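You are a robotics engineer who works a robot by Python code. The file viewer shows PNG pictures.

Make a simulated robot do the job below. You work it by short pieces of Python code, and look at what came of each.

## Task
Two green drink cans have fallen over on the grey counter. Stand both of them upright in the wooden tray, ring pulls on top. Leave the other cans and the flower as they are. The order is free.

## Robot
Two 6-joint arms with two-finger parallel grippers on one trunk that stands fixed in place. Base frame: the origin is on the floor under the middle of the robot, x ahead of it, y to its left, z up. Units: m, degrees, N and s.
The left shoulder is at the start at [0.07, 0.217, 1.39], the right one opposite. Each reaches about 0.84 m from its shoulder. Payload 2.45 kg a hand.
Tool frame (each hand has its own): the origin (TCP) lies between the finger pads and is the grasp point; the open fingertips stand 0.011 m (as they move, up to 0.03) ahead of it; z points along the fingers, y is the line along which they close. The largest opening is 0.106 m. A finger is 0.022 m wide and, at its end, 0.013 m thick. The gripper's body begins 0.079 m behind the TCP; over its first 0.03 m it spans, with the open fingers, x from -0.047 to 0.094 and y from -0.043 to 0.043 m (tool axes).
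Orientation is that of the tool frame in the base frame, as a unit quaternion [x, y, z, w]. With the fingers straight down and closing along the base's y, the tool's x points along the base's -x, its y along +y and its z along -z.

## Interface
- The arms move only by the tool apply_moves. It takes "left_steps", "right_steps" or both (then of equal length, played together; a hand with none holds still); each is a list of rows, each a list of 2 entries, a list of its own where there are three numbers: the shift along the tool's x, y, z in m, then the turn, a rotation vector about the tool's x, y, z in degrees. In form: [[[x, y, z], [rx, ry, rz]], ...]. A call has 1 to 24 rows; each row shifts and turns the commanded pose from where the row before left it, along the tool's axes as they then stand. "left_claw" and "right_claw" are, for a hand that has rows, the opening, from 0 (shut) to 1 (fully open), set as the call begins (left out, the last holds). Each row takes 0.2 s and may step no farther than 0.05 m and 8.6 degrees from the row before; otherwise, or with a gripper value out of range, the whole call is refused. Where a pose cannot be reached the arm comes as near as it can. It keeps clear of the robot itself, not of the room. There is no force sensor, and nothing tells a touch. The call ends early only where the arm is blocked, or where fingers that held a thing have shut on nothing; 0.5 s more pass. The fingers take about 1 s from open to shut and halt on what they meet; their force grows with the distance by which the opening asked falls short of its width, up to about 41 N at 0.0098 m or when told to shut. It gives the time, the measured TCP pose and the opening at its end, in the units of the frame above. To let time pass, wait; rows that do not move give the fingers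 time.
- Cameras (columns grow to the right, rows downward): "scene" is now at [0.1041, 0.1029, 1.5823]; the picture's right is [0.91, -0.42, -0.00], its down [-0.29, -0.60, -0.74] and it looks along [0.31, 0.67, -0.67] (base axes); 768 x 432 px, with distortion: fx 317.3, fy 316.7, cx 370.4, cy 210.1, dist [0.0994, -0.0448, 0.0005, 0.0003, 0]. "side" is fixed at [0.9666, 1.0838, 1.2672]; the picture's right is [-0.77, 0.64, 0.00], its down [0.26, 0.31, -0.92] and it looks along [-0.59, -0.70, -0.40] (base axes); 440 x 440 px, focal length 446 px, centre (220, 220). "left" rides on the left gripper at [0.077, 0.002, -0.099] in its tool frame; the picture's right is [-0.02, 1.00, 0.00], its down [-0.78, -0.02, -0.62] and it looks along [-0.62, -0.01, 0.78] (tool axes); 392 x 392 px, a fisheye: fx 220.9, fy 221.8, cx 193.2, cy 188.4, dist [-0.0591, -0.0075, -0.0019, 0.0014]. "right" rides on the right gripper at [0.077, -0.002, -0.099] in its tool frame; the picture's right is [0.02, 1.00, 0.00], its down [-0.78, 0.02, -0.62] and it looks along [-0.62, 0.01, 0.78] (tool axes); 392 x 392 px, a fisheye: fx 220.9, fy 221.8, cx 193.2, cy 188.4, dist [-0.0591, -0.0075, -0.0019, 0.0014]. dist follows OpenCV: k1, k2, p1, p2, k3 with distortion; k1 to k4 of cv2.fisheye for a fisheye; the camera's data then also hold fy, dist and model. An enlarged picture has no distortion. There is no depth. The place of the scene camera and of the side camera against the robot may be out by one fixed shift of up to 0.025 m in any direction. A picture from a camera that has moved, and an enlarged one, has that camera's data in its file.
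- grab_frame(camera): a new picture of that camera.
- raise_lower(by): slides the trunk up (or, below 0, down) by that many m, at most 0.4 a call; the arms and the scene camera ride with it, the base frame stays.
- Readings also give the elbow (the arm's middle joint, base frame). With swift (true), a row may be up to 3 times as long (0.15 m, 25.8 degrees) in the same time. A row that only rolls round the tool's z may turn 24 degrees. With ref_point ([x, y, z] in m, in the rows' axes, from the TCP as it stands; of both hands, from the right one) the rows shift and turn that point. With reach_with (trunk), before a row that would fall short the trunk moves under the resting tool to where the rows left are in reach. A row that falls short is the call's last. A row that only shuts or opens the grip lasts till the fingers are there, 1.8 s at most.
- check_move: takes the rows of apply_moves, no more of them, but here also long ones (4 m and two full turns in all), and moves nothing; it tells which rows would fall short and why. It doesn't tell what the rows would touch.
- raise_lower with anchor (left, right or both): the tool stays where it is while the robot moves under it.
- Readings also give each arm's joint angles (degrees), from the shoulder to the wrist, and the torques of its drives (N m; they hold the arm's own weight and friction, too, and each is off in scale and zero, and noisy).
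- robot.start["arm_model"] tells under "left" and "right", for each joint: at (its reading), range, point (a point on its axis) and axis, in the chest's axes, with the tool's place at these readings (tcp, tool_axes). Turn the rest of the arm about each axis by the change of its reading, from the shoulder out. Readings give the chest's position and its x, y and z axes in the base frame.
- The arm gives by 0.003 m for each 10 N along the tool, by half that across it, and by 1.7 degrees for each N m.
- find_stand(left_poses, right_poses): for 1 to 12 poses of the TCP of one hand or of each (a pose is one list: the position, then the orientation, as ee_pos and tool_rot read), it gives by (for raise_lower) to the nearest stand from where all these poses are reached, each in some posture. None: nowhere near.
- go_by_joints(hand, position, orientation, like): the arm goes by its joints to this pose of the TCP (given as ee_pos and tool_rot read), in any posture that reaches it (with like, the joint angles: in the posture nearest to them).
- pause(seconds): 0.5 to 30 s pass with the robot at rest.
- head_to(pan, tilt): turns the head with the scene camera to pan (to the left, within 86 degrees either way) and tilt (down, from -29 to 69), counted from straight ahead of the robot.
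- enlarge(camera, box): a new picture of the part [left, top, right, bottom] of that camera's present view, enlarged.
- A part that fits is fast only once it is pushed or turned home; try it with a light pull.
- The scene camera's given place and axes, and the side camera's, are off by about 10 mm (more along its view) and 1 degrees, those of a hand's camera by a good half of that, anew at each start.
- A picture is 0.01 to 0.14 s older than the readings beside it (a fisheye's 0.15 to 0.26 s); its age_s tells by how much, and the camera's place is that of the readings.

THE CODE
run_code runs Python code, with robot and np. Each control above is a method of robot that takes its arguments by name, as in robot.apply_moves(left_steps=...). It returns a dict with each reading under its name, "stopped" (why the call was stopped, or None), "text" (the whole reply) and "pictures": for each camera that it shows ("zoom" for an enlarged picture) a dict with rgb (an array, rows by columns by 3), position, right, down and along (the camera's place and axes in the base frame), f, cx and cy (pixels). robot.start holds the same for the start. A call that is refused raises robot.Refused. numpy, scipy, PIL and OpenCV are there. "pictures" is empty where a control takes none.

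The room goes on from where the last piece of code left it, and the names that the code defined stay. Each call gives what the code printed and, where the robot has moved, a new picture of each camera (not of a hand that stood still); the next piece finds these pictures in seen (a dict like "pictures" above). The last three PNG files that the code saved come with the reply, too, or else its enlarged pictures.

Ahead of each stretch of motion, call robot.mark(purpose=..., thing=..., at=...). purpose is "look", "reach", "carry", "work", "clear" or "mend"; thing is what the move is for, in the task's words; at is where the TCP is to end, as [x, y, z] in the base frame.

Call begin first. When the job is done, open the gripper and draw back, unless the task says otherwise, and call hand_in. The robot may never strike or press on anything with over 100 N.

Request:
begin()

```text
The code runs in /workdir/runs/start0.
t: 0.0
left_ee_pos: [0.6408, 0.2163, 1.0537]
left_tool_rot: [0.001, 1.0, 0.0, -0.001]
left_grip_width: 0.106
left_joint angles: [50.0, 0.0, 0.0, 54.4, -0.1, -104.3, -0.1]
left_joint torques: [19.74, 1.0, -0.01, 8.71, -0.1, 0.1, -0.13]
left_elbow: [0.3154, 0.2214, 1.2199]
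right_ee_pos: [0.5313, -0.2171, 1.0266]
right_tool_rot: [0.0, 1.0, 0.0, 0.0]
right_grip_width: 0.1058
right_joint angles: [25.3, 0.0, 0.0, 90.1, 0.0, -115.2, 0.0]
right_joint torques: [17.37, 0.09, 1.4, 4.79, -0.21, 0.1, 0.0]
right_elbow: [0.2204, -0.2192, 1.1352]
trunk travel left (down, up): [-0.863, 0.077]
chest position: [0.0056, 0.0001, 1.3902]
chest axes: [[1.0, 0.0, -0.0037], [0.0, 1.0, 0.0], [0.0037, 0.0, 1.0]]
head pan, tilt: [64.9, 41.9]
at 0 s; pictures: scene, right, left, side
```

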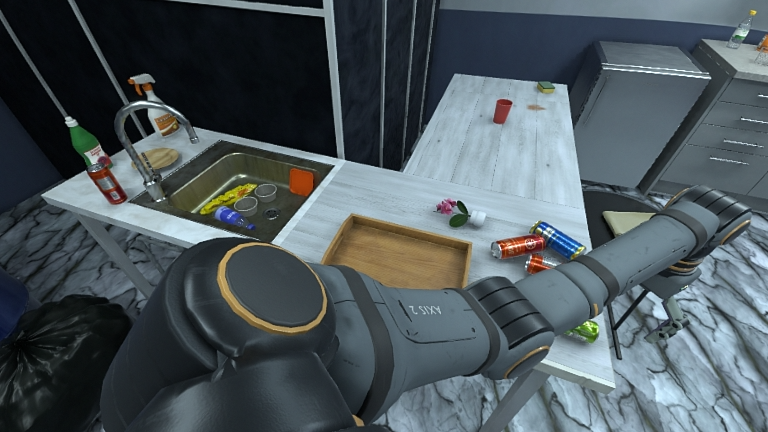

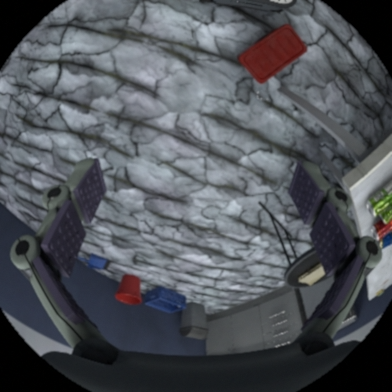

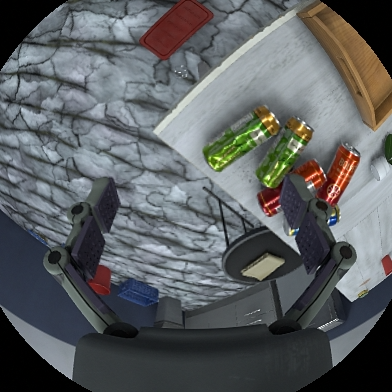

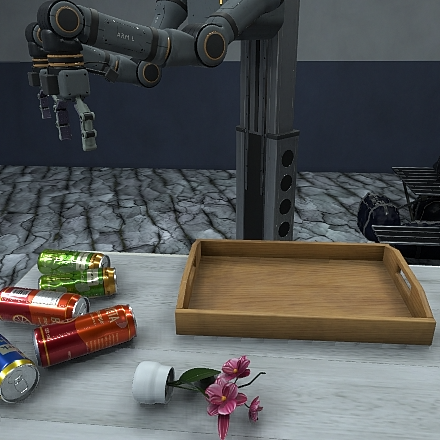

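```python
import json
s=robot.start
for k,v in s.items():
    if k not in('pictures','text'):
        print(k,v)
for c,p in s['pictures'].items():
    print(c,{k:(v if k!='rgb' else v.shape) for k,v in p.items()})
r=robot.enlarge(camera='left',box=[180,80,380,280])
print({k:(v if k!='rgb' else v.shape) for k,v in r['pictures']['zoom'].items()})
zl=r['pictures']['zoom']
r=robot.enlarge(camera='side',box=[0,220,180,400])
zs=r['pictures']['zoom']
print({k:(v if k!='rgb' else v.shape) for k,v in r['pictures']['zoom'].items()})
r=robot.enlarge(camera='scene',box=[420,180,660,400])
zc=r['pictures']['zoom']
print({k:(v if k!='rgb' else v.shape) for k,v in r['pictures']['zoom'].items()})
```

```text
stopped None
t 0.0
left_ee_pos [0.6408, 0.2163, 1.0537]
left_tool_rot [0.001, 1.0, 0.0, -0.001]
left_grip_width 0.106
left_joint angles [50.0, 0.0, 0.0, 54.4, -0.1, -104.3, -0.1]
left_joint torques [19.74, 1.0, -0.01, 8.71, -0.1, 0.1, -0.13]
left_elbow [0.3154, 0.2214, 1.2199]
right_ee_pos [0.5313, -0.2171, 1.0266]
right_tool_rot [0.0, 1.0, 0.0, 0.0]
right_grip_width 0.1058
right_joint angles [25.3, 0.0, 0.0, 90.1, 0.0, -115.2, 0.0]
right_joint torques [17.37, 0.09, 1.4, 4.79, -0.21, 0.1, 0.0]
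right_elbow [0.2204, -0.2192, 1.1352]
trunk travel left (down, up) [-0.863, 0.077]
chest position [0.0056, 0.0001, 1.3902]
chest axes [[1.0, 0.0, -0.0037], [0.0, 1.0, 0.0], [0.0037, 0.0, 1.0]]
head pan, tilt [64.9, 41.9]
arm_model {'left': {'at': [50.05, -0.03, 0.0, 54.43, -0.07, -104.34, -0.07], 'range': [[-66.0, 170.0], [-23.0, 147.0], [0.0, 0.0], [2.0, 144.0], [-164.0, 164.0], [-115.0, 55.0], [-172.0, 172.0]], 'point': [[0.0649, 0.1476, 0.0007], [0.0649, 0.2166, 0.0007], [0.1335, 0.2166, -0.0564], [0.3126, 0.2165, -0.1668], [0.4199, 0.2164, -0.1693], [0.632, 0.2163, -0.1137], [0.6323, 0.2164, -0.1687]], 'axis': [[0.0, -1.0, 0.0], [0.6393, 0.0, 0.7689], [0.0, 0.0, 0.0], [-0.0004, -1.0, 0.0003], [-0.9673, 0.0003, -0.2536], [-0.0001, -1.0, -0.0008], [-0.0061, -0.0008, 1.0]], 'slides': [False, False, False, False, False, False, False], 'tcp': [0.6333, 0.2165, -0.3307], 'tool_axes': [[-1.0, 0.0013, -0.0061], [0.0013, 1.0, 0.0008], [0.0061, 0.0008, -1.0]]}, 'right': {'at': [25.26, 0.04, 0.0, 90.12, 0.05, -115.24, 0.05], 'range': [[-66.0, 170.0], [-23.0, 147.0], [0.0, 0.0], [2.0, 144.0], [-164.0, 164.0], [-115.0, 55.0], [-172.0, 172.0]], 'point': [[0.0649, -0.1477, 0.0007], [0.0649, -0.2167, 0.0007], [0.1033, -0.2168, -0.0799], [0.2196, -0.2169, -0.2553], [0.3254, -0.2169, -0.2374], [0.5231, -0.2169, -0.1427], [0.5235, -0.2169, -0.1977]], 'axis': [[0.0, -1.0, 0.0], [-0.9028, 0.0, -0.4301], [0.0, 0.0, 0.0], [-0.0003, -1.0, 0.0005], [0.9019, 0.0, 0.432], [0.0001, -1.0, -0.0002], [0.0062, 0.0002, -1.0]], 'slides': [False, False, False, False, False, False, False], 'tcp': [0.5245, -0.2169, -0.3597], 'tool_axes': [[-1.0, 0.0008, -0.0062], [0.0008, 1.0, 0.0002], [0.0062, 0.0002, -1.0]]}}
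scene {'position': array([0.1041, 0.1029, 1.5823]), 'right': array([ 0.9053, -0.4248, -0.0033]), 'down': array([-0.2862, -0.6041, -0.7437]), 'along': array([ 0.3139,  0.6742, -0.6685]), 'f': 317.3, 'cx': 370.4, 'cy': 210.1, 'fy': 316.7, 'dist': array([ 0.0994, -0.0448,  0.0005,  0.0003,  0.    ]), 'model': 'radial', 'age_s': 0.013, 'rgb': (432, 768, 3)}
right {'position': array([ 0.4548, -0.217 ,  1.1246]), 'right': array([-1.950e-02,  9.998e-01,  9.000e-04]), 'down': array([0.7838, 0.0147, 0.6209]), 'along': array([ 0.6207,  0.0128, -0.7839]), 'f': 220.9, 'cx': 193.2, 'cy': 188.4, 'fy': 221.8, 'dist': array([-0.0591, -0.0075, -0.0019,  0.0014]), 'model': 'fisheye', 'age_s': 0.181, 'rgb': (392, 392, 3)}
left {'position': array([0.5659, 0.2195, 1.153 ]), 'right': array([ 2.390e-02,  9.997e-01, -2.000e-04]), 'down': array([ 0.7833, -0.0185,  0.6214]), 'along': array([ 0.6212, -0.015 , -0.7835]), 'f': 220.9, 'cx': 193.2, 'cy': 188.4, 'fy': 221.8, 'dist': array([-0.0591, -0.0075, -0.0019,  0.0014]), 'model': 'fisheye', 'age_s': 0.184, 'rgb': (392, 392, 3)}
side {'position': array([0.9666, 1.0838, 1.2672]), 'right': array([-0.7675,  0.6411,  0.    ]), 'down': array([ 0.256 ,  0.3064, -0.9168]), 'along': array([-0.5878, -0.7036, -0.3993]), 'f': 445.5, 'cx': 220.0, 'cy': 220.0, 'age_s': 0.018, 'rgb': (440, 440, 3)}
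{'position': array([0.5659, 0.2195, 1.153 ]), 'right': array([ 2.390e-02,  9.997e-01, -2.000e-04]), 'down': array([ 0.7833, -0.0185,  0.6214]), 'along': array([ 0.6212, -0.015 , -0.7835]), 'f': 245.1, 'cx': 16.0, 'cy': 218.7, 'age_s': 0.184, 'rgb': (392, 392, 3)}
{'position': array([0.9666, 1.0838, 1.2672]), 'right': array([-0.7675,  0.6411,  0.    ]), 'down': array([ 0.256 ,  0.3064, -0.9168]), 'along': array([-0.5878, -0.7036, -0.3993]), 'f': 1089.1, 'cx': 537.8, 'cy': -0.0, 'age_s': 0.018, 'rgb': (440, 440, 3)}
{'position': array([0.1041, 0.1029, 1.5823]), 'right': array([ 0.9053, -0.4248, -0.0033]), 'down': array([-0.2862, -0.6041, -0.7437]), 'along': array([ 0.3139,  0.6742, -0.6685]), 'f': 643.3, 'cx': 55.7, 'cy': 60.9, 'age_s': 0.013, 'rgb': (435, 768, 3)}
at 0 s; pictures: 002_zoom.png, 003_zoom.png, 004_zoom.png
```

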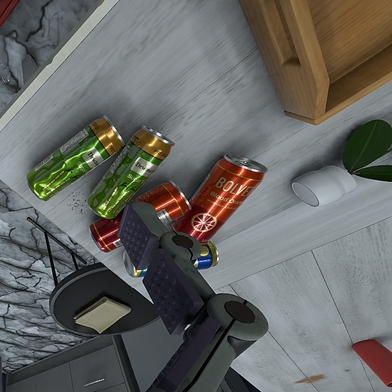

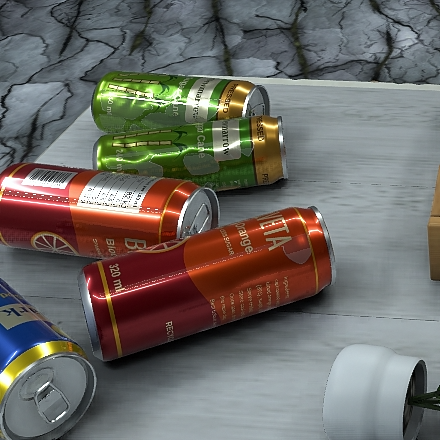

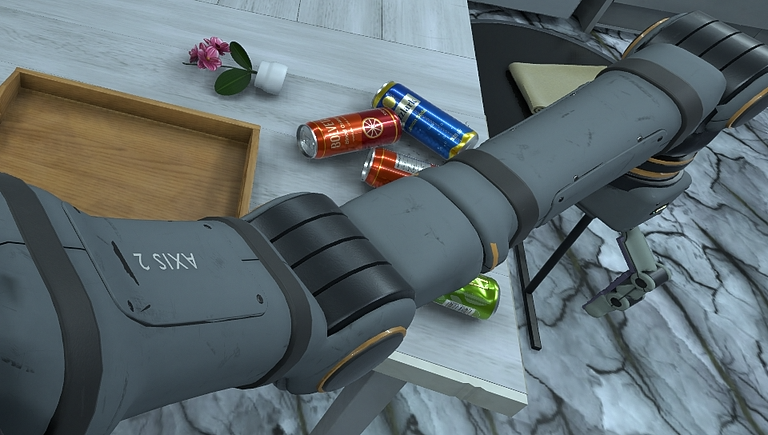

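```python
import cv2
from PIL import Image
from scipy.spatial.transform import Rotation as Rot
def ray(p,u,v):
    fx=p['f'];fy=p.get('fy',fx)
    K=np.array([[fx,0,p['cx']],[0,fy,p['cy']],[0,0,1.]])
    pt=np.array([[[u,v]]],float)
    m=p.get('model')
    if m=='fisheye': xy=cv2.fisheye.undistortPoints(pt,K,np.array(p['dist'],float))[0,0]
    elif m=='radial': xy=cv2.undistortPoints(pt,K,np.array(p['dist'],float))[0,0]
    else: xy=[(u-p['cx'])/fx,(v-p['cy'])/fy]
    d=xy[0]*np.array(p['right'])+xy[1]*np.array(p['down'])+np.array(p['along'])
    return np.array(p['position'],float),d/np.linalg.norm(d)
def proj(p,X):
    X=np.atleast_2d(np.array(X,float))-p['position']
    c=np.stack([X@p['right'],X@p['down'],X@p['along']],1)
    fx=p['f'];fy=p.get('fy',fx)
    K=np.array([[fx,0,p['cx']],[0,fy,p['cy']],[0,0,1.]])
    m=p.get('model')
    if m=='fisheye':
        r=np.hypot(c[:,0],c[:,1]);th=np.arctan2(r,c[:,2]);k=p['dist']
        td=th*(1+k[0]*th**2+k[1]*th**4+k[2]*th**6+k[3]*th**8)
        return np.stack([fx*td*c[:,0]/r+p['cx'],fy*td*c[:,1]/r+p['cy']],1)
    if m=='radial': return cv2.projectPoints(c,np.zeros(3),np.zeros(3),K,np.array(p['dist'],float))[0][:,0]
    return np.stack([fx*c[:,0]/c[:,2]+p['cx'],fy*c[:,1]/c[:,2]+p['cy']],1)
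def onz(p,u,v,z):
    o,d=ray(p,u,v);return o+d*(z-o[2])/d[2]
def tri(*obs):
    A=np.zeros((3,3));b=np.zeros(3);rs=[]
    for p,u,v in obs:
        o,d=ray(p,u,v);M=np.eye(3)-np.outer(d,d);A+=M;b+=M@o;rs.append((o,M))
    X=np.linalg.solve(A,b)
    return X.round(4),[round(float(np.linalg.norm(M@(X-o))),4) for o,M in rs]
def save(p,name,scale=2):
    im=p['rgb'] if isinstance(p,dict) else p
    Image.fromarray(cv2.resize(np.ascontiguousarray(im),None,fx=scale,fy=scale,interpolation=cv2.INTER_CUBIC)).save(name)
def zoom(cam,box):
    return robot.enlarge(camera=cam,box=box)['pictures']['zoom']
P0=s['pictures']
zl2=zoom('left',[195,85,325,215]); save(zl2,'zl2.png')
zs2=zoom('side',[25,225,125,325]); save(zs2,'zs2.png')
zs3=zoom('side',[160,160,440,440]); save(zs3,'zs3.png')
```

```text
at 0 s; pictures: zl2.png, zs2.png, zs3.png
```

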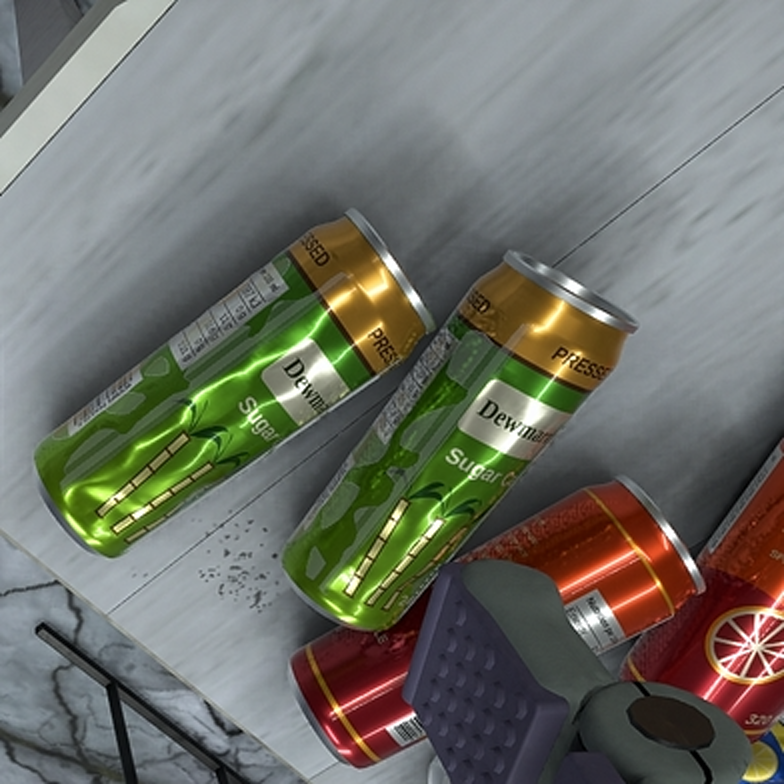

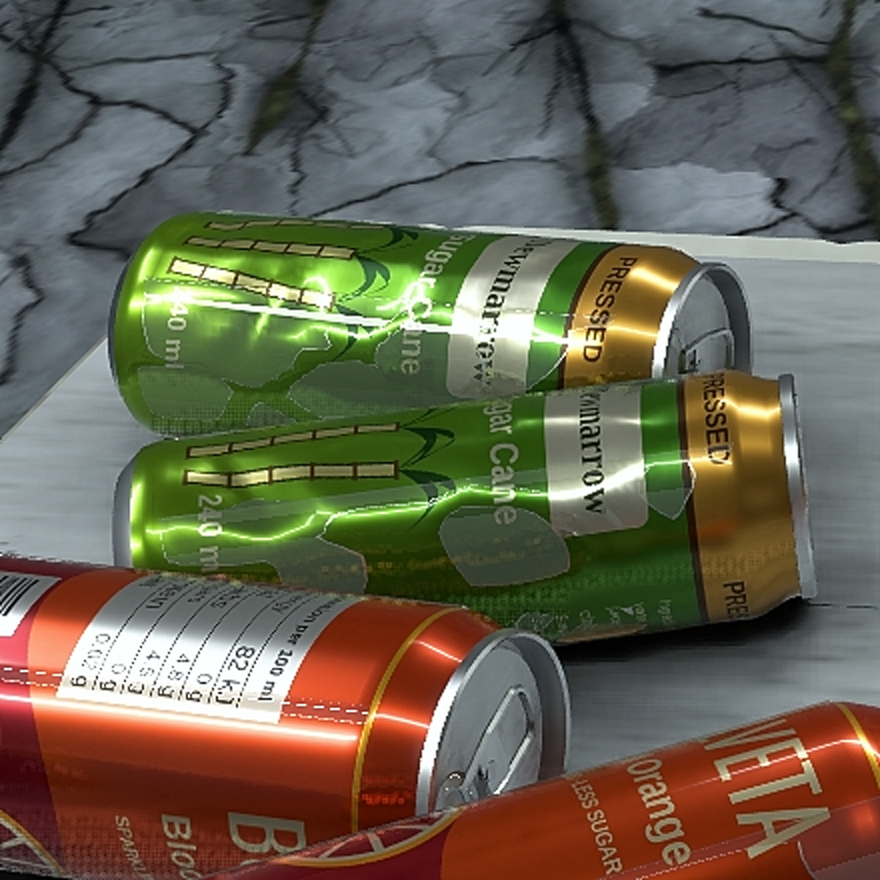

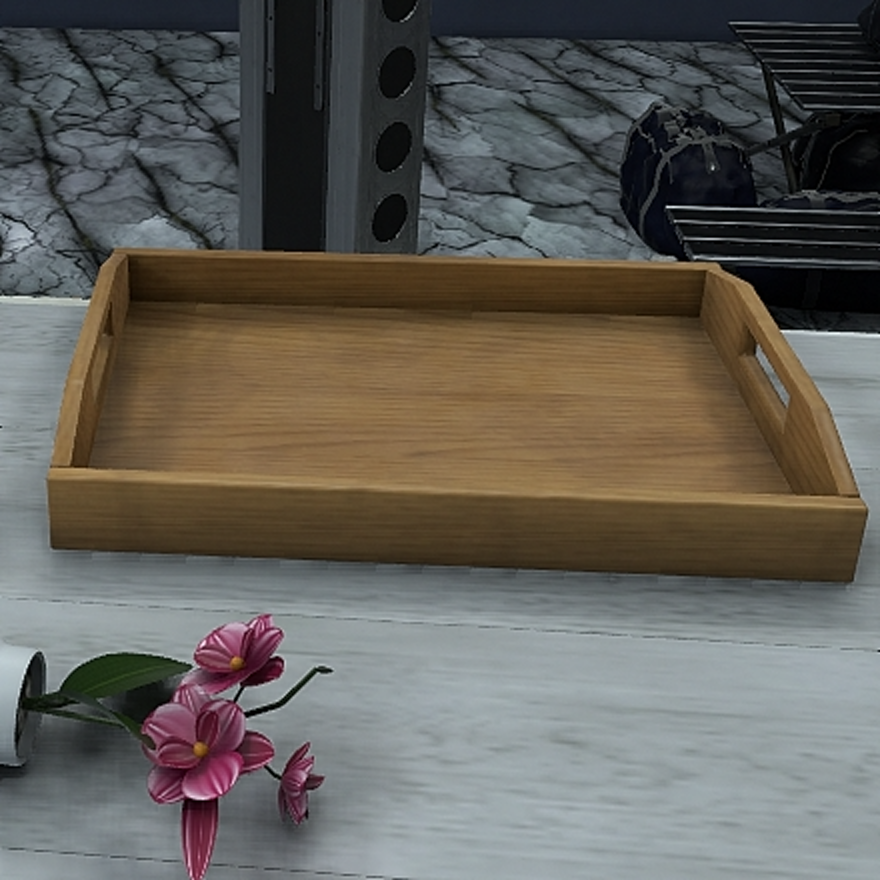

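```python
print('tray corner top',tri((zs3,24,234),(zl,316,124),(zc,260,125)))
print('tray corner top side+left',tri((zs3,24,234),(zl,316,124)))
print('tray corner top scene+left',tri((zl,316,124),(zc,260,125)))
print('tray corner top side+scene',tri((zs3,24,234),(zc,260,125)))
print('tray far corner top',tri((zs3,434,252),(zc,18,68)))
print('A top',tri((zl2,391/2,270/2),(zs2,704/2,345/2)))
print('B top',tri((zl2,572/2,288/2),(zs2,802/2,485/2)))
print('A bot',tri((zl2,72/2,512/2),(zs2,135/2,325/2)))
print('B bot',tri((zl2,330/2,595/2),(zs2,120/2,545/2)))
print('red top',tri((zl2,660/2,535/2),(zs2,497/2,745/2),(zc,368,165)))
zc2=zoom('scene',[300,190,500,310]); save(zc2,'zc2.png',1.5)
zl3=zoom('left',[270,0,392,150]); save(zl3,'zl3.png')
zr=zoom('right',[330,130,392,270]); save(zr,'zr.png')
```

```text
tray corner top (array([0.6575, 0.5762, 0.8563]), [0.0176, 0.0101, 0.0081])
tray corner top side+left (array([0.6558, 0.5816, 0.8555]), [0.0136, 0.0136])
tray corner top scene+left (array([0.6666, 0.5733, 0.8538]), [0.0012, 0.0012])
tray corner top side+scene (array([0.6511, 0.5762, 0.8578]), [0.0125, 0.0125])
tray far corner top (array([0.3747, 0.8597, 0.8583]), [0.0136, 0.0136])
A top (array([0.6609, 0.3461, 0.8414]), [0.0137, 0.0137])
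B top (array([0.6698, 0.4072, 0.8362]), [0.0139, 0.0139])
A bot (array([0.7486, 0.2486, 0.8398]), [0.0105, 0.0105])
B bot (array([0.7859, 0.3471, 0.8434]), [0.0102, 0.0102])
red top (array([0.7605, 0.4568, 0.8434]), [0.01, 0.0163, 0.009])
at 0 s; pictures: zc2.png, zl3.png, zr.png
```

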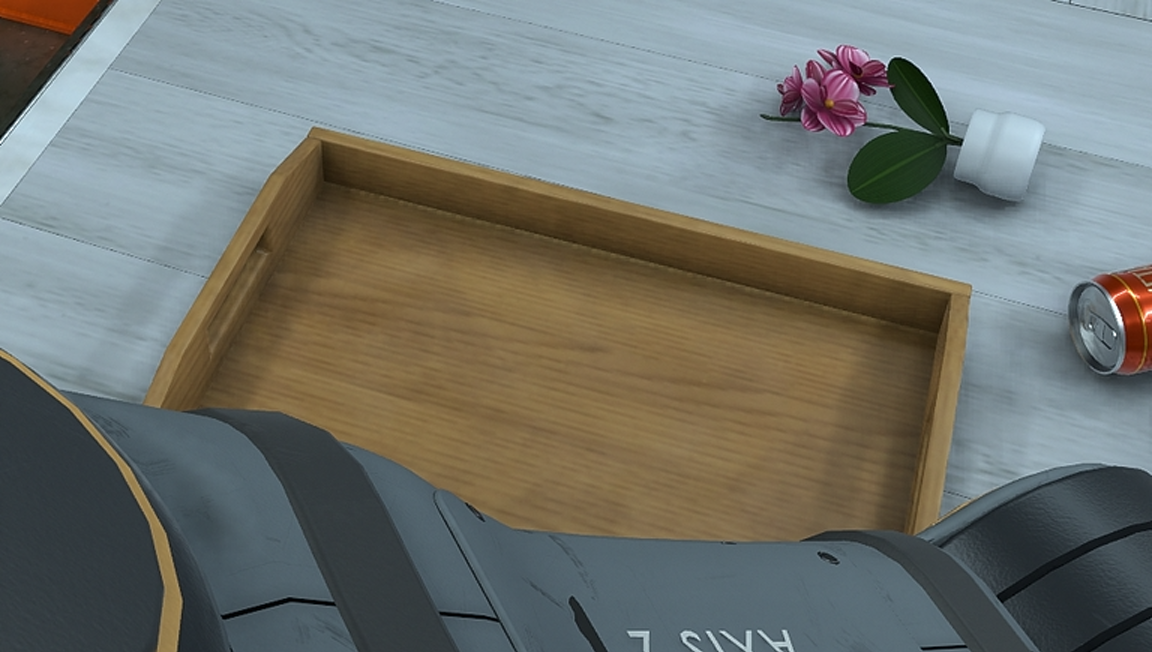

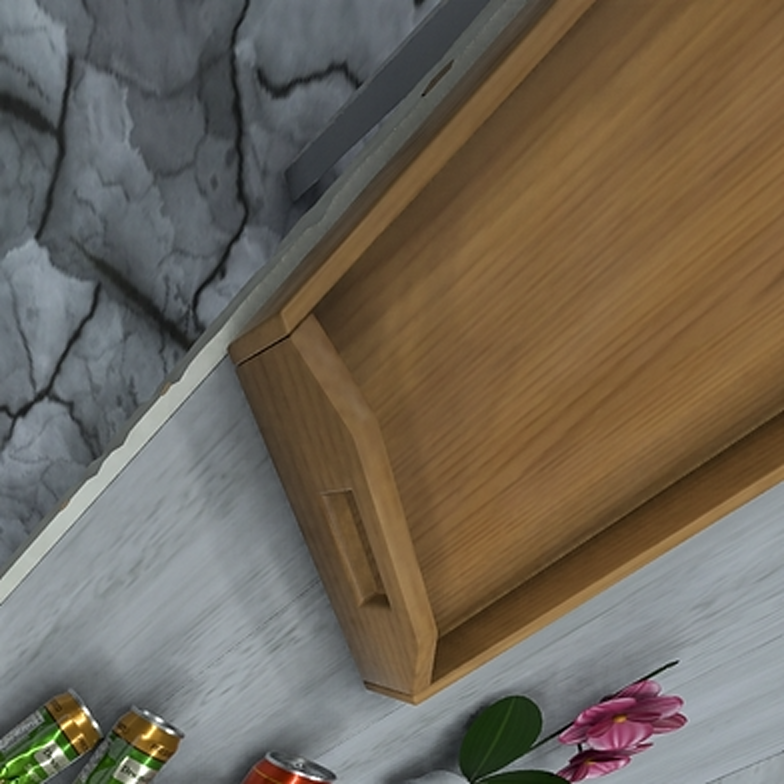

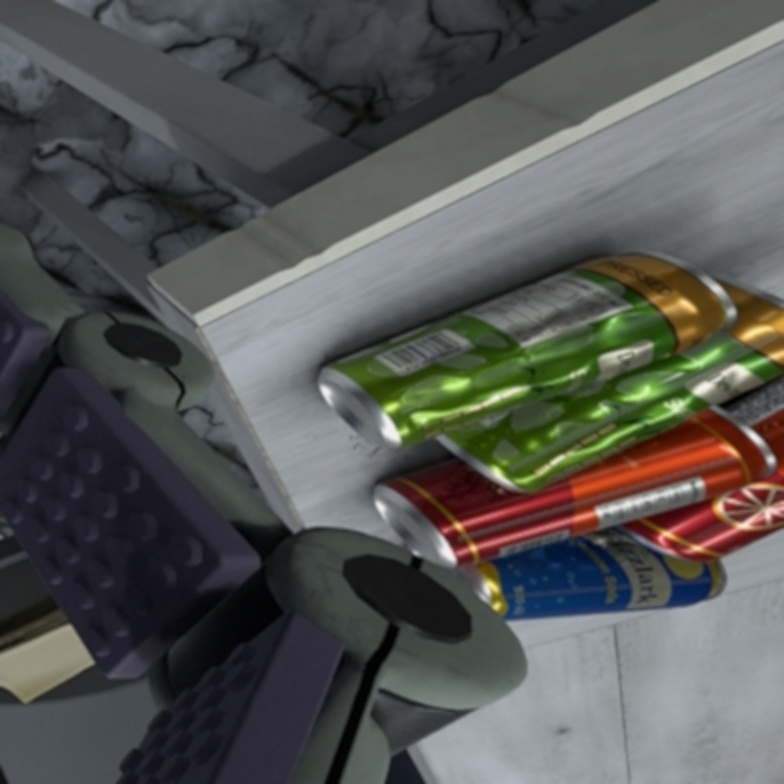

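```python
zl4=zoom('left',[140,60,250,170]); save(zl4,'zl4.png')
zc3=zoom('scene',[520,300,640,400]); save(zc3,'zc3.png',1.5)
zc4=zoom('scene',[470,205,600,285]); save(zc4,'zc4.png',1.5)
```

```text
at 0 s; pictures: zl4.png, zc3.png, zc4.png
```

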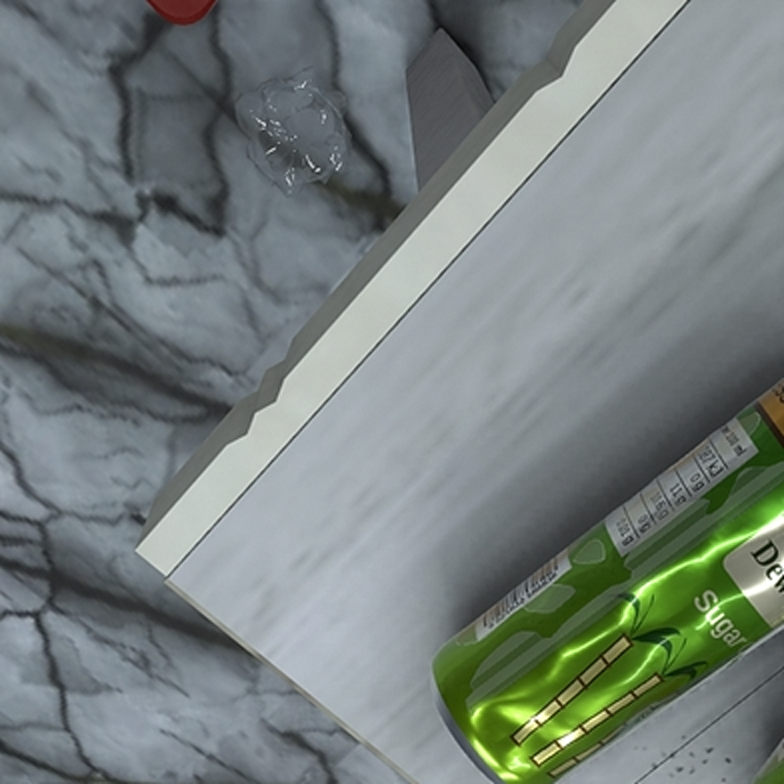

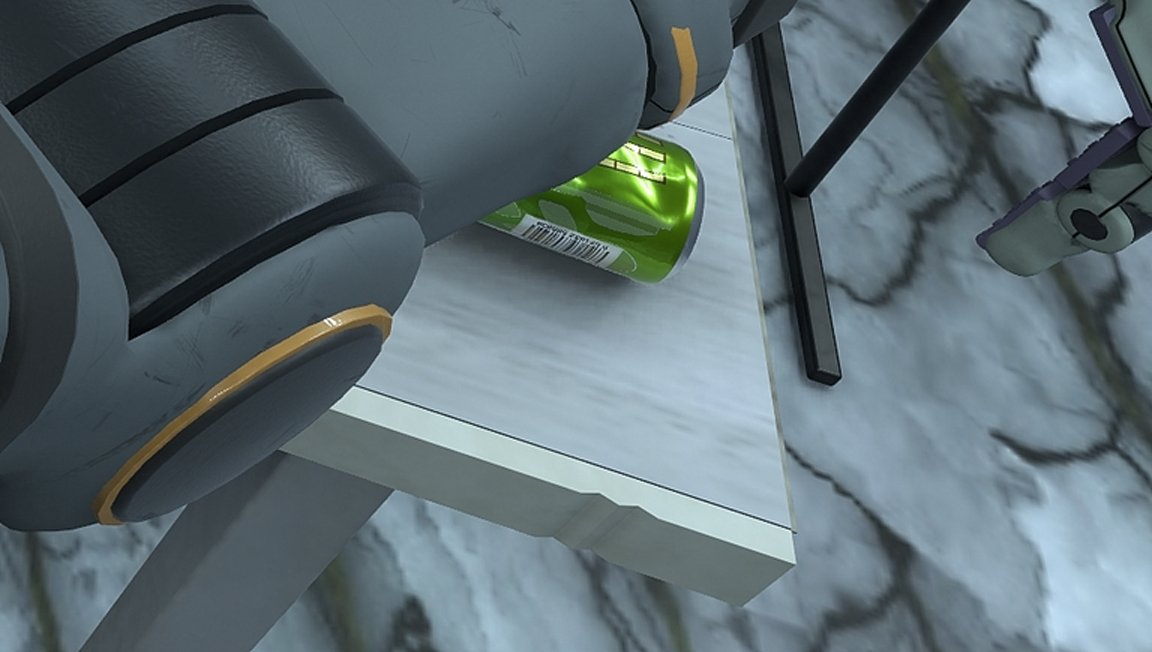

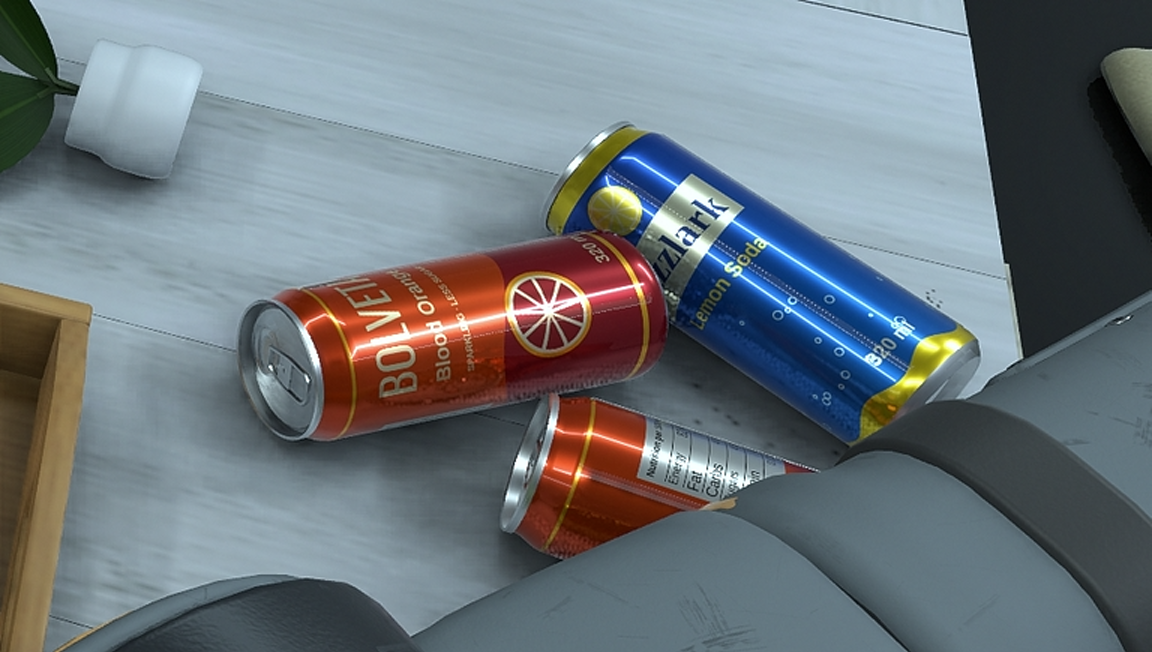

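```python
zs4=zoom('side',[0,0,160,160]); save(zs4,'zs4.png')
zc5=zoom('scene',[600,180,768,360]); save(zc5,'zc5.png',1.5)
save(P0['left'],'l0.png',3)
```

```text
at 0 s; pictures: zs4.png, zc5.png, l0.png
```

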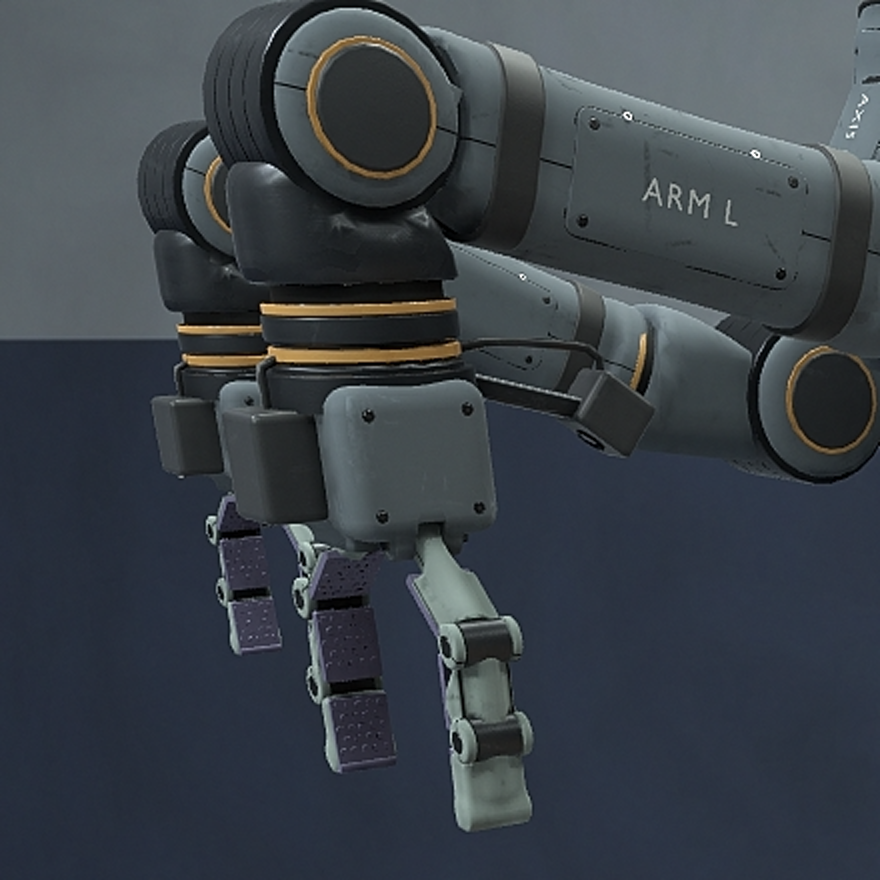

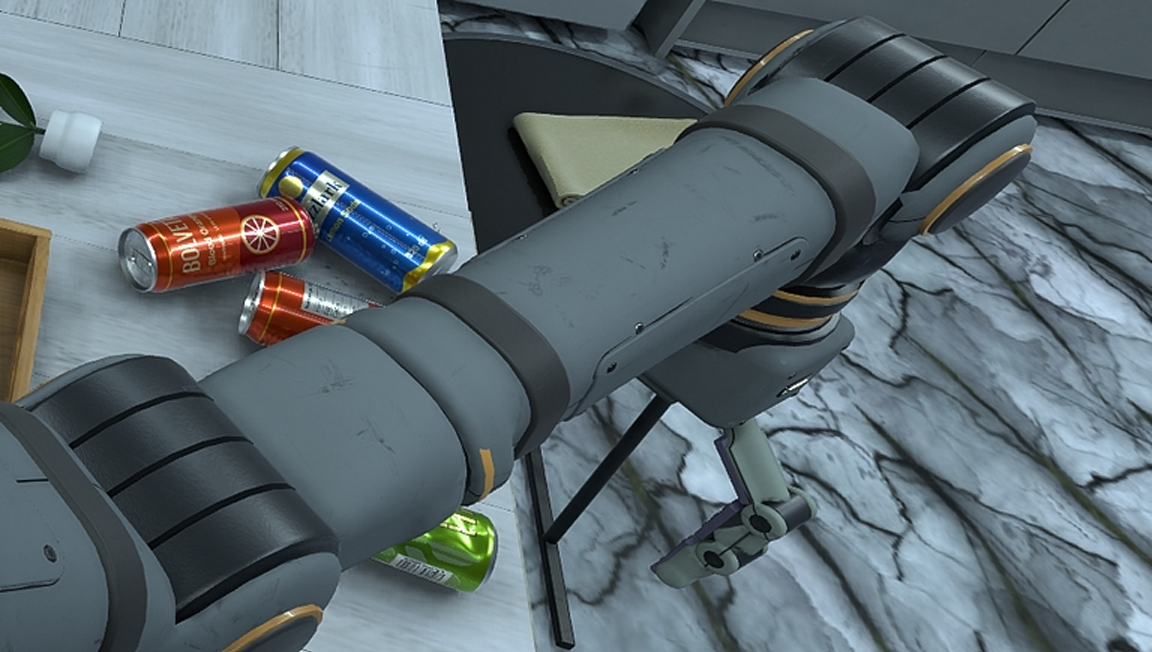

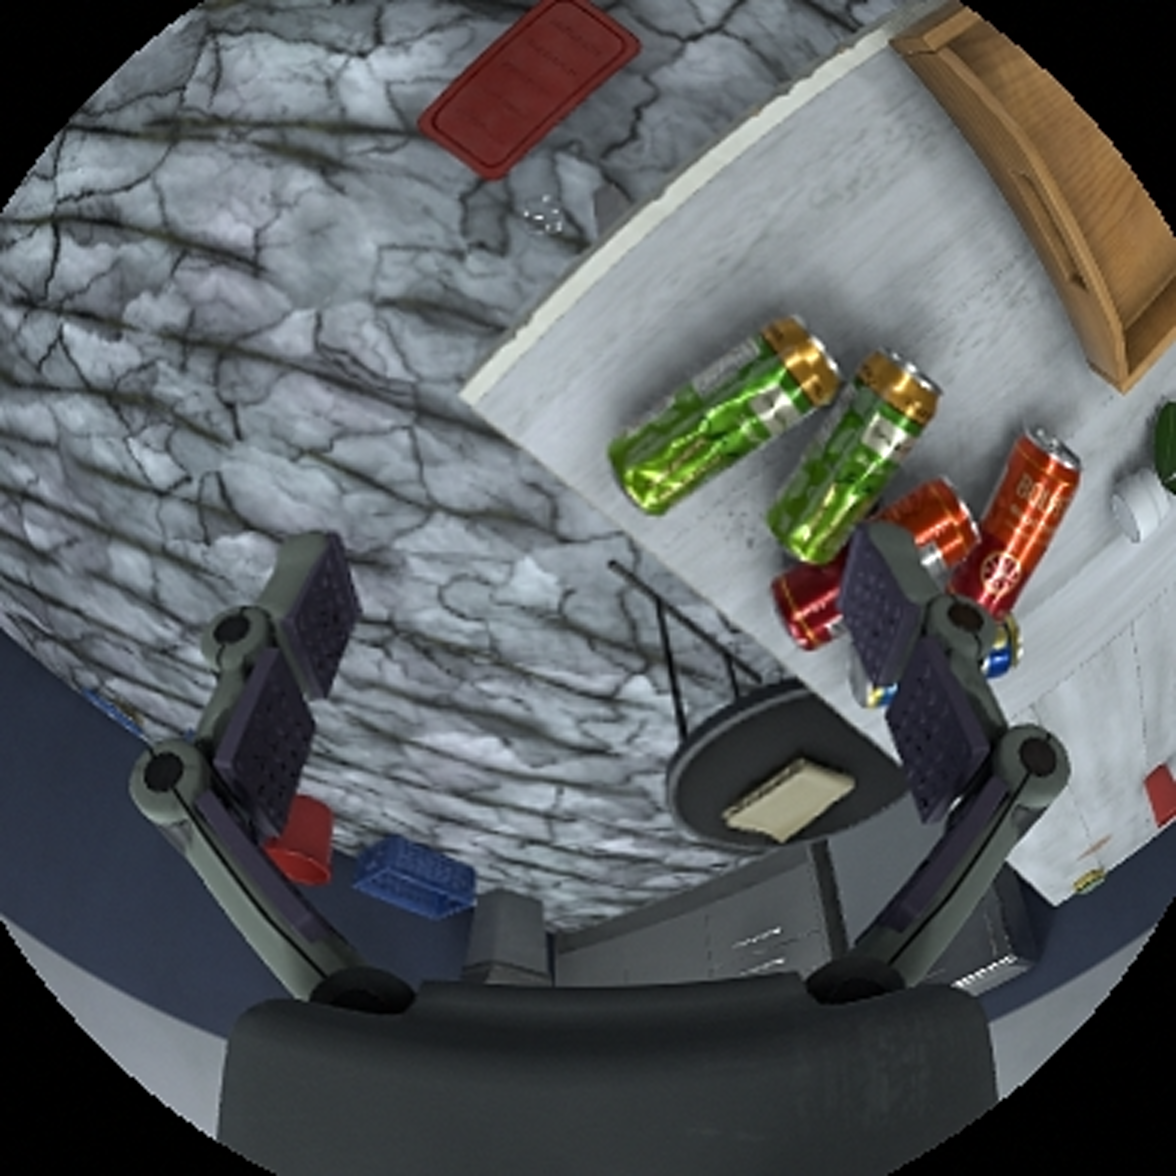

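```python
zf1=zoom('left',[60,165,140,245]); save(zf1,'zf1.png')
zf2=zoom('left',[260,165,340,245]); save(zf2,'zf2.png')
zs5=zoom('side',[30,85,110,165]); save(zs5,'zs5.png')
```

```text
at 0 s; pictures: zf1.png, zf2.png, zs5.png
```

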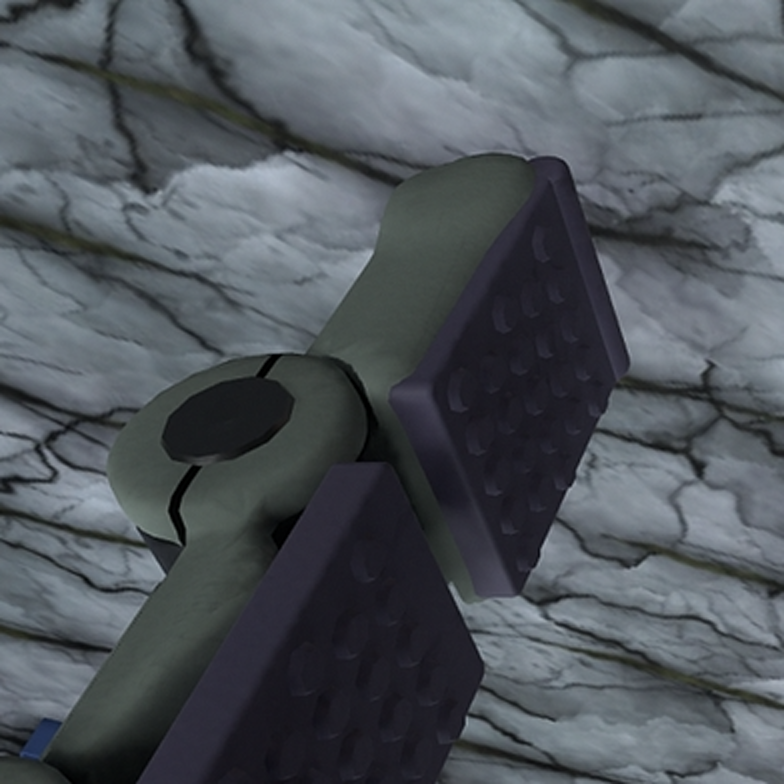

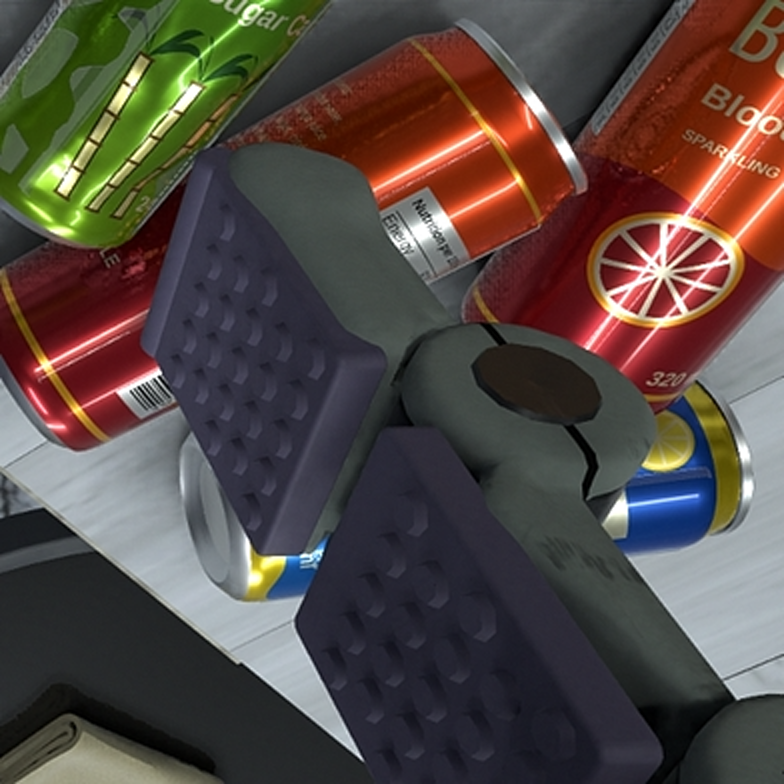

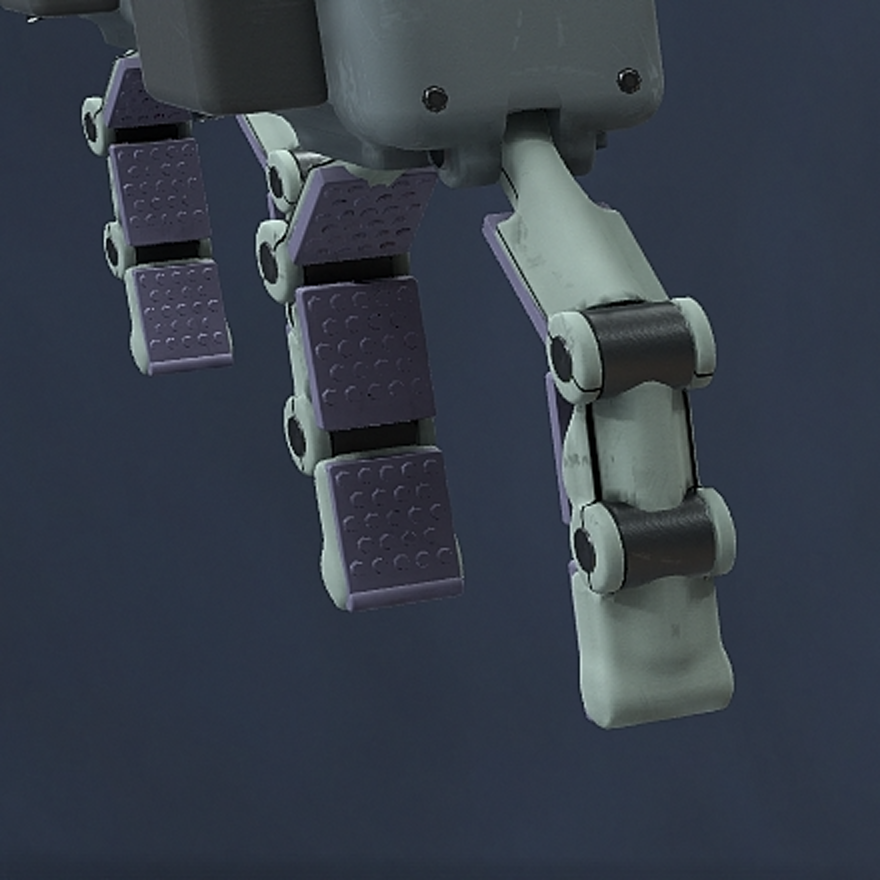

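```python
from scipy.optimize import least_squares
def T(r,h='left'):
    return np.array(r[h+'_ee_pos'],float),Rot.from_quat(r[h+'_tool_rot']).as_matrix()
pL0,RL0=T(s); pR0,RR0=T(s,'right')
def corr(p,e):
    B=np.stack([p['right'],p['down'],p['along']],1)
    B2=B@Rot.from_rotvec(e[3:6]).as_matrix()
    q=dict(p);q['position']=p['position']+B@e[:3];q['right'],q['down'],q['along']=B2.T
    return q
cams=['left','right','scene','side']
# obs: name -> list of (cam,pic,u,v,scale,sigma px in shown picture)
O={
'C1t':[('side',zs3,48,468,2,2),('left',zl3,414,705,2,2),('scene',zc2,971,286,1.5,2)],
'C1b':[('side',zs3,51,547,2,2),('left',zl3,364,688,2,2)],
'C2t':[('side',zs3,868,505,2,3),('scene',zc2,313,127,1.5,3)],
'C0t':[('side',zs3,114,249,2,3),('left',zl3,280,313,2,4)],
'corner':[('left',zl4,135,550,2,2),('scene',zc3,795,563,1.5,2),('right',zr,194,316,2,3)],
'cornerb':[('scene',zc3,742,606,1.5,3),('right',zr,148,277,2,3)],
'stem':[('side',zs3,331,670,2,2),('scene',zc2,761,117,1.5,2),('left',zl3,678,661,2,2)],
'orange':[('scene',zc4,548,311,1.5,2),('left',zf2,665,272,2,2)],
'caneA':[('scene',zc3,665,179,1.5,3),('left',zl4,517,744,2,3)],
'caneA2':[('scene',zc3,665,158,1.5,3),('left',zl4,536,762,2,3)],
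'Atop':[('left',zl2,391,270,2,4),('side',zs2,704,345,2,6)],
'Btop':[('left',zl2,572,289,2,4),('side',zs2,802,485,2,6)],
'Abot':[('left',zl2,72,514,2,8),('right',zr,356,409,2,4)],
'R1top':[('left',zf2,524,104,2,5),('side',zs2,497,745,2,8),('scene',zc4,529,463,1.5,4)],
'seam':[('left',zl2,106,614,2,3),('scene',zc3,731,139,1.5,3)],
'edge2':[('left',zf2,240,664,2,3),('scene',zc4,1008,264,1.5,3)],
}
Kn=[ (pL0+RL0@[0.011,-0.053,0.011],[('left',zf1,566,158,2),('side',zs5,463,593,2)]),
     (pL0+RL0@[-0.011,-0.053,0.011],[('left',zf1,631,370,2),('side',zs5,350,608,2)]),
     (pL0+RL0@[0.011,0.053,0.011],[('left',zf2,198,151,2)]),
     (pL0+RL0@[-0.011,0.053,0.011],[('left',zf2,141,346,2)]),
     (pR0+RR0@[0.011,-0.053,0.011],[('side',zs5,232,364,2)]),
     (pR0+RR0@[-0.011,-0.053,0.011],[('side',zs5,151,373,2)]),
     (pL0+RL0@[0.011,-0.053,0.011],[('scene',zc3,976,241,1.5)]),]
for X,ob in Kn:
    for c,p,u,v,sc in ob: print(c,(u,v),((proj(p,X)[0])*sc).round(1))
sig={'left':[.003,.003,.004]+[np.radians(.4)]*3,'right':[.003,.003,.004]+[np.radians(.4)]*3,'scene':[.012,.012,.015]+[np.radians(.7)]*3,'side':[.012,.012,.015]+[np.radians(.7)]*3}
def BA(O,Kn,flat=[],ksig=0.001):
    names=list(O)
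    X0=[tri(*[(p,u/sc,v/sc) for c,p,u,v,sc,sg in O[n]])[0] for n in names]
    def res(x):
        E={c:x[6*i:6*i+6] for i,c in enumerate(cams)};Xs=x[24:].reshape(-1,3);r=[]
        for c in cams:r+=list(E[c]/sig[c])
        for n,X in zip(names,Xs):
            for c,p,u,v,sc,sg in O[n]: r+=list((proj(corr(p,E[c]),X)[0]*sc-[u,v])/sg)
        for X,ob in Kn:
            for c,p,u,v,sc in ob:
                o,d=ray(corr(p,E[c]),u/sc,v/sc);r+=list(np.cross(X-o,d)/(ksig if c=='left' else 2*ksig))
        zz=np.array([Xs[names.index(n)][2] for n in flat])
        if len(zz): r+=list((zz-zz.mean())/0.0007)
        return np.array(r)
    so=least_squares(res,np.r_[np.zeros(24),np.ravel(X0)],x_scale=0.01,loss='soft_l1')
    x=so.x;E={c:x[6*i:6*i+6] for i,c in enumerate(cams)};Xs=dict(zip(names,x[24:].reshape(-1,3)))
    sd=np.sqrt(np.diag(np.linalg.inv(so.jac.T@so.jac)))[24:].reshape(-1,3)
    print('cost',so.cost,'max',np.abs(so.fun).max())
    for c in cams: print(c,(E[c][:3]*1000).round(1),np.degrees(E[c][3:]).round(2))
    for n,d in zip(names,sd): print(n,Xs[n].round(4),(d*1000).round(1),[ (proj(corr(p,E[c]),Xs[n])[0]*sc-[u,v]).round(0).tolist() for c,p,u,v,sc,sg in O[n]])
    return E,Xs
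E,Xs=BA(O,Kn,flat=['C1b','corner','seam','edge2'])
```

```text
left (566, 158) [489.   20.9]
side (463, 593) [352.9 633.6]
left (631, 370) [561.8 238.8]
side (350, 608) [238.8 651.8]
left (198, 151) [138.8  21.5]
left (141, 346) [ 84.6 225.7]
side (232, 364) [132.3 373.2]
side (151, 373) [ 49.4 383.3]
scene (976, 241) [932.6 231.2]
cost 13.75865531944357 max 3.478078384749657
left [ -5.2 -10.4  -1.5] [ 0.3  -0.13  0.18]
right [-2.1 -0.5  2.8] [ 0.07 -0.97  0.01]
scene [ 9.2  7.5 13.1] [-0.07 -0.75 -0.52]
side [-11.4  14.9   9.3] [ 0.44 -0.74  0.22]
C1t [0.6587 0.5723 0.8475] [2.7 5.  3.8] [[-1.0, 1.0], [4.0, -2.0], [1.0, 1.0]]
C1b [0.6602 0.5738 0.8016] [2.9 5.1 4.3] [[-1.0, -0.0], [1.0, -0.0]]
C2t [0.3743 0.8479 0.8464] [4.5 9.3 5.4] [[-0.0, 0.0], [-0.0, -0.0]]
C0t [0.4765 0.3823 0.8435] [2.5 3.2 4.6] [[0.0, -0.0], [-0.0, 0.0]]
corner [0.7033 0.1413 0.8017] [2.6 1.6 4.4] [[-0.0, -0.0], [0.0, -0.0], [-1.0, -1.0]]
cornerb [0.704  0.1411 0.7626] [3.5 1.9 5.6] [[0.0, -0.0], [-0.0, -1.0]]
stem [0.6383 0.7535 0.8337] [3.2 7.4 4.4] [[1.0, -1.0], [-1.0, -1.0], [-1.0, 0.0]]
orange [0.8034 0.4985 0.8535] [4.3 4.7 4.6] [[-0.0, 1.0], [0.0, 1.0]]
caneA [0.7417 0.2472 0.8488] [5.5 1.6 7.9] [[-0.0, -0.0], [-0.0, 0.0]]
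caneA2 [0.7448 0.2521 0.8533] [5.9 1.7 8.3] [[-0.0, -0.0], [-0.0, 0.0]]
Atop [0.6648 0.337  0.8311] [2.2 2.2 3.7] [[-0.0, 1.0], [1.0, 0.0]]
Btop [0.6736 0.3985 0.8266] [2.4 2.8 3.8] [[0.0, -1.0], [-2.0, 0.0]]
Abot [0.7484 0.2392 0.8312] [4.9 3.4 6.4] [[1.0, -6.0], [-0.0, 2.0]]
R1top [0.7643 0.4581 0.833 ] [3.2 3.5 3.8] [[-1.0, 1.0], [4.0, 1.0], [1.0, -1.0]]
seam [0.8204 0.2575 0.8017] [4.2 1.8 4.4] [[1.0, 0.0], [0.0, 1.0]]
edge2 [1.0383 0.4712 0.8017] [7.7 4.3 4.4] [[-1.0, -0.0], [-0.0, -1.0]]
at 0 s; pictures: none, as the robot has not moved
```

```python
zg1=zoom('right',[35,145,125,235]); save(zg1,'zg1.png')
zg2=zoom('right',[270,150,360,240]); save(zg2,'zg2.png')
save(P0['right'],'r0.png',3)
```

```text
at 0 s; pictures: zg1.png, zg2.png, r0.png
```

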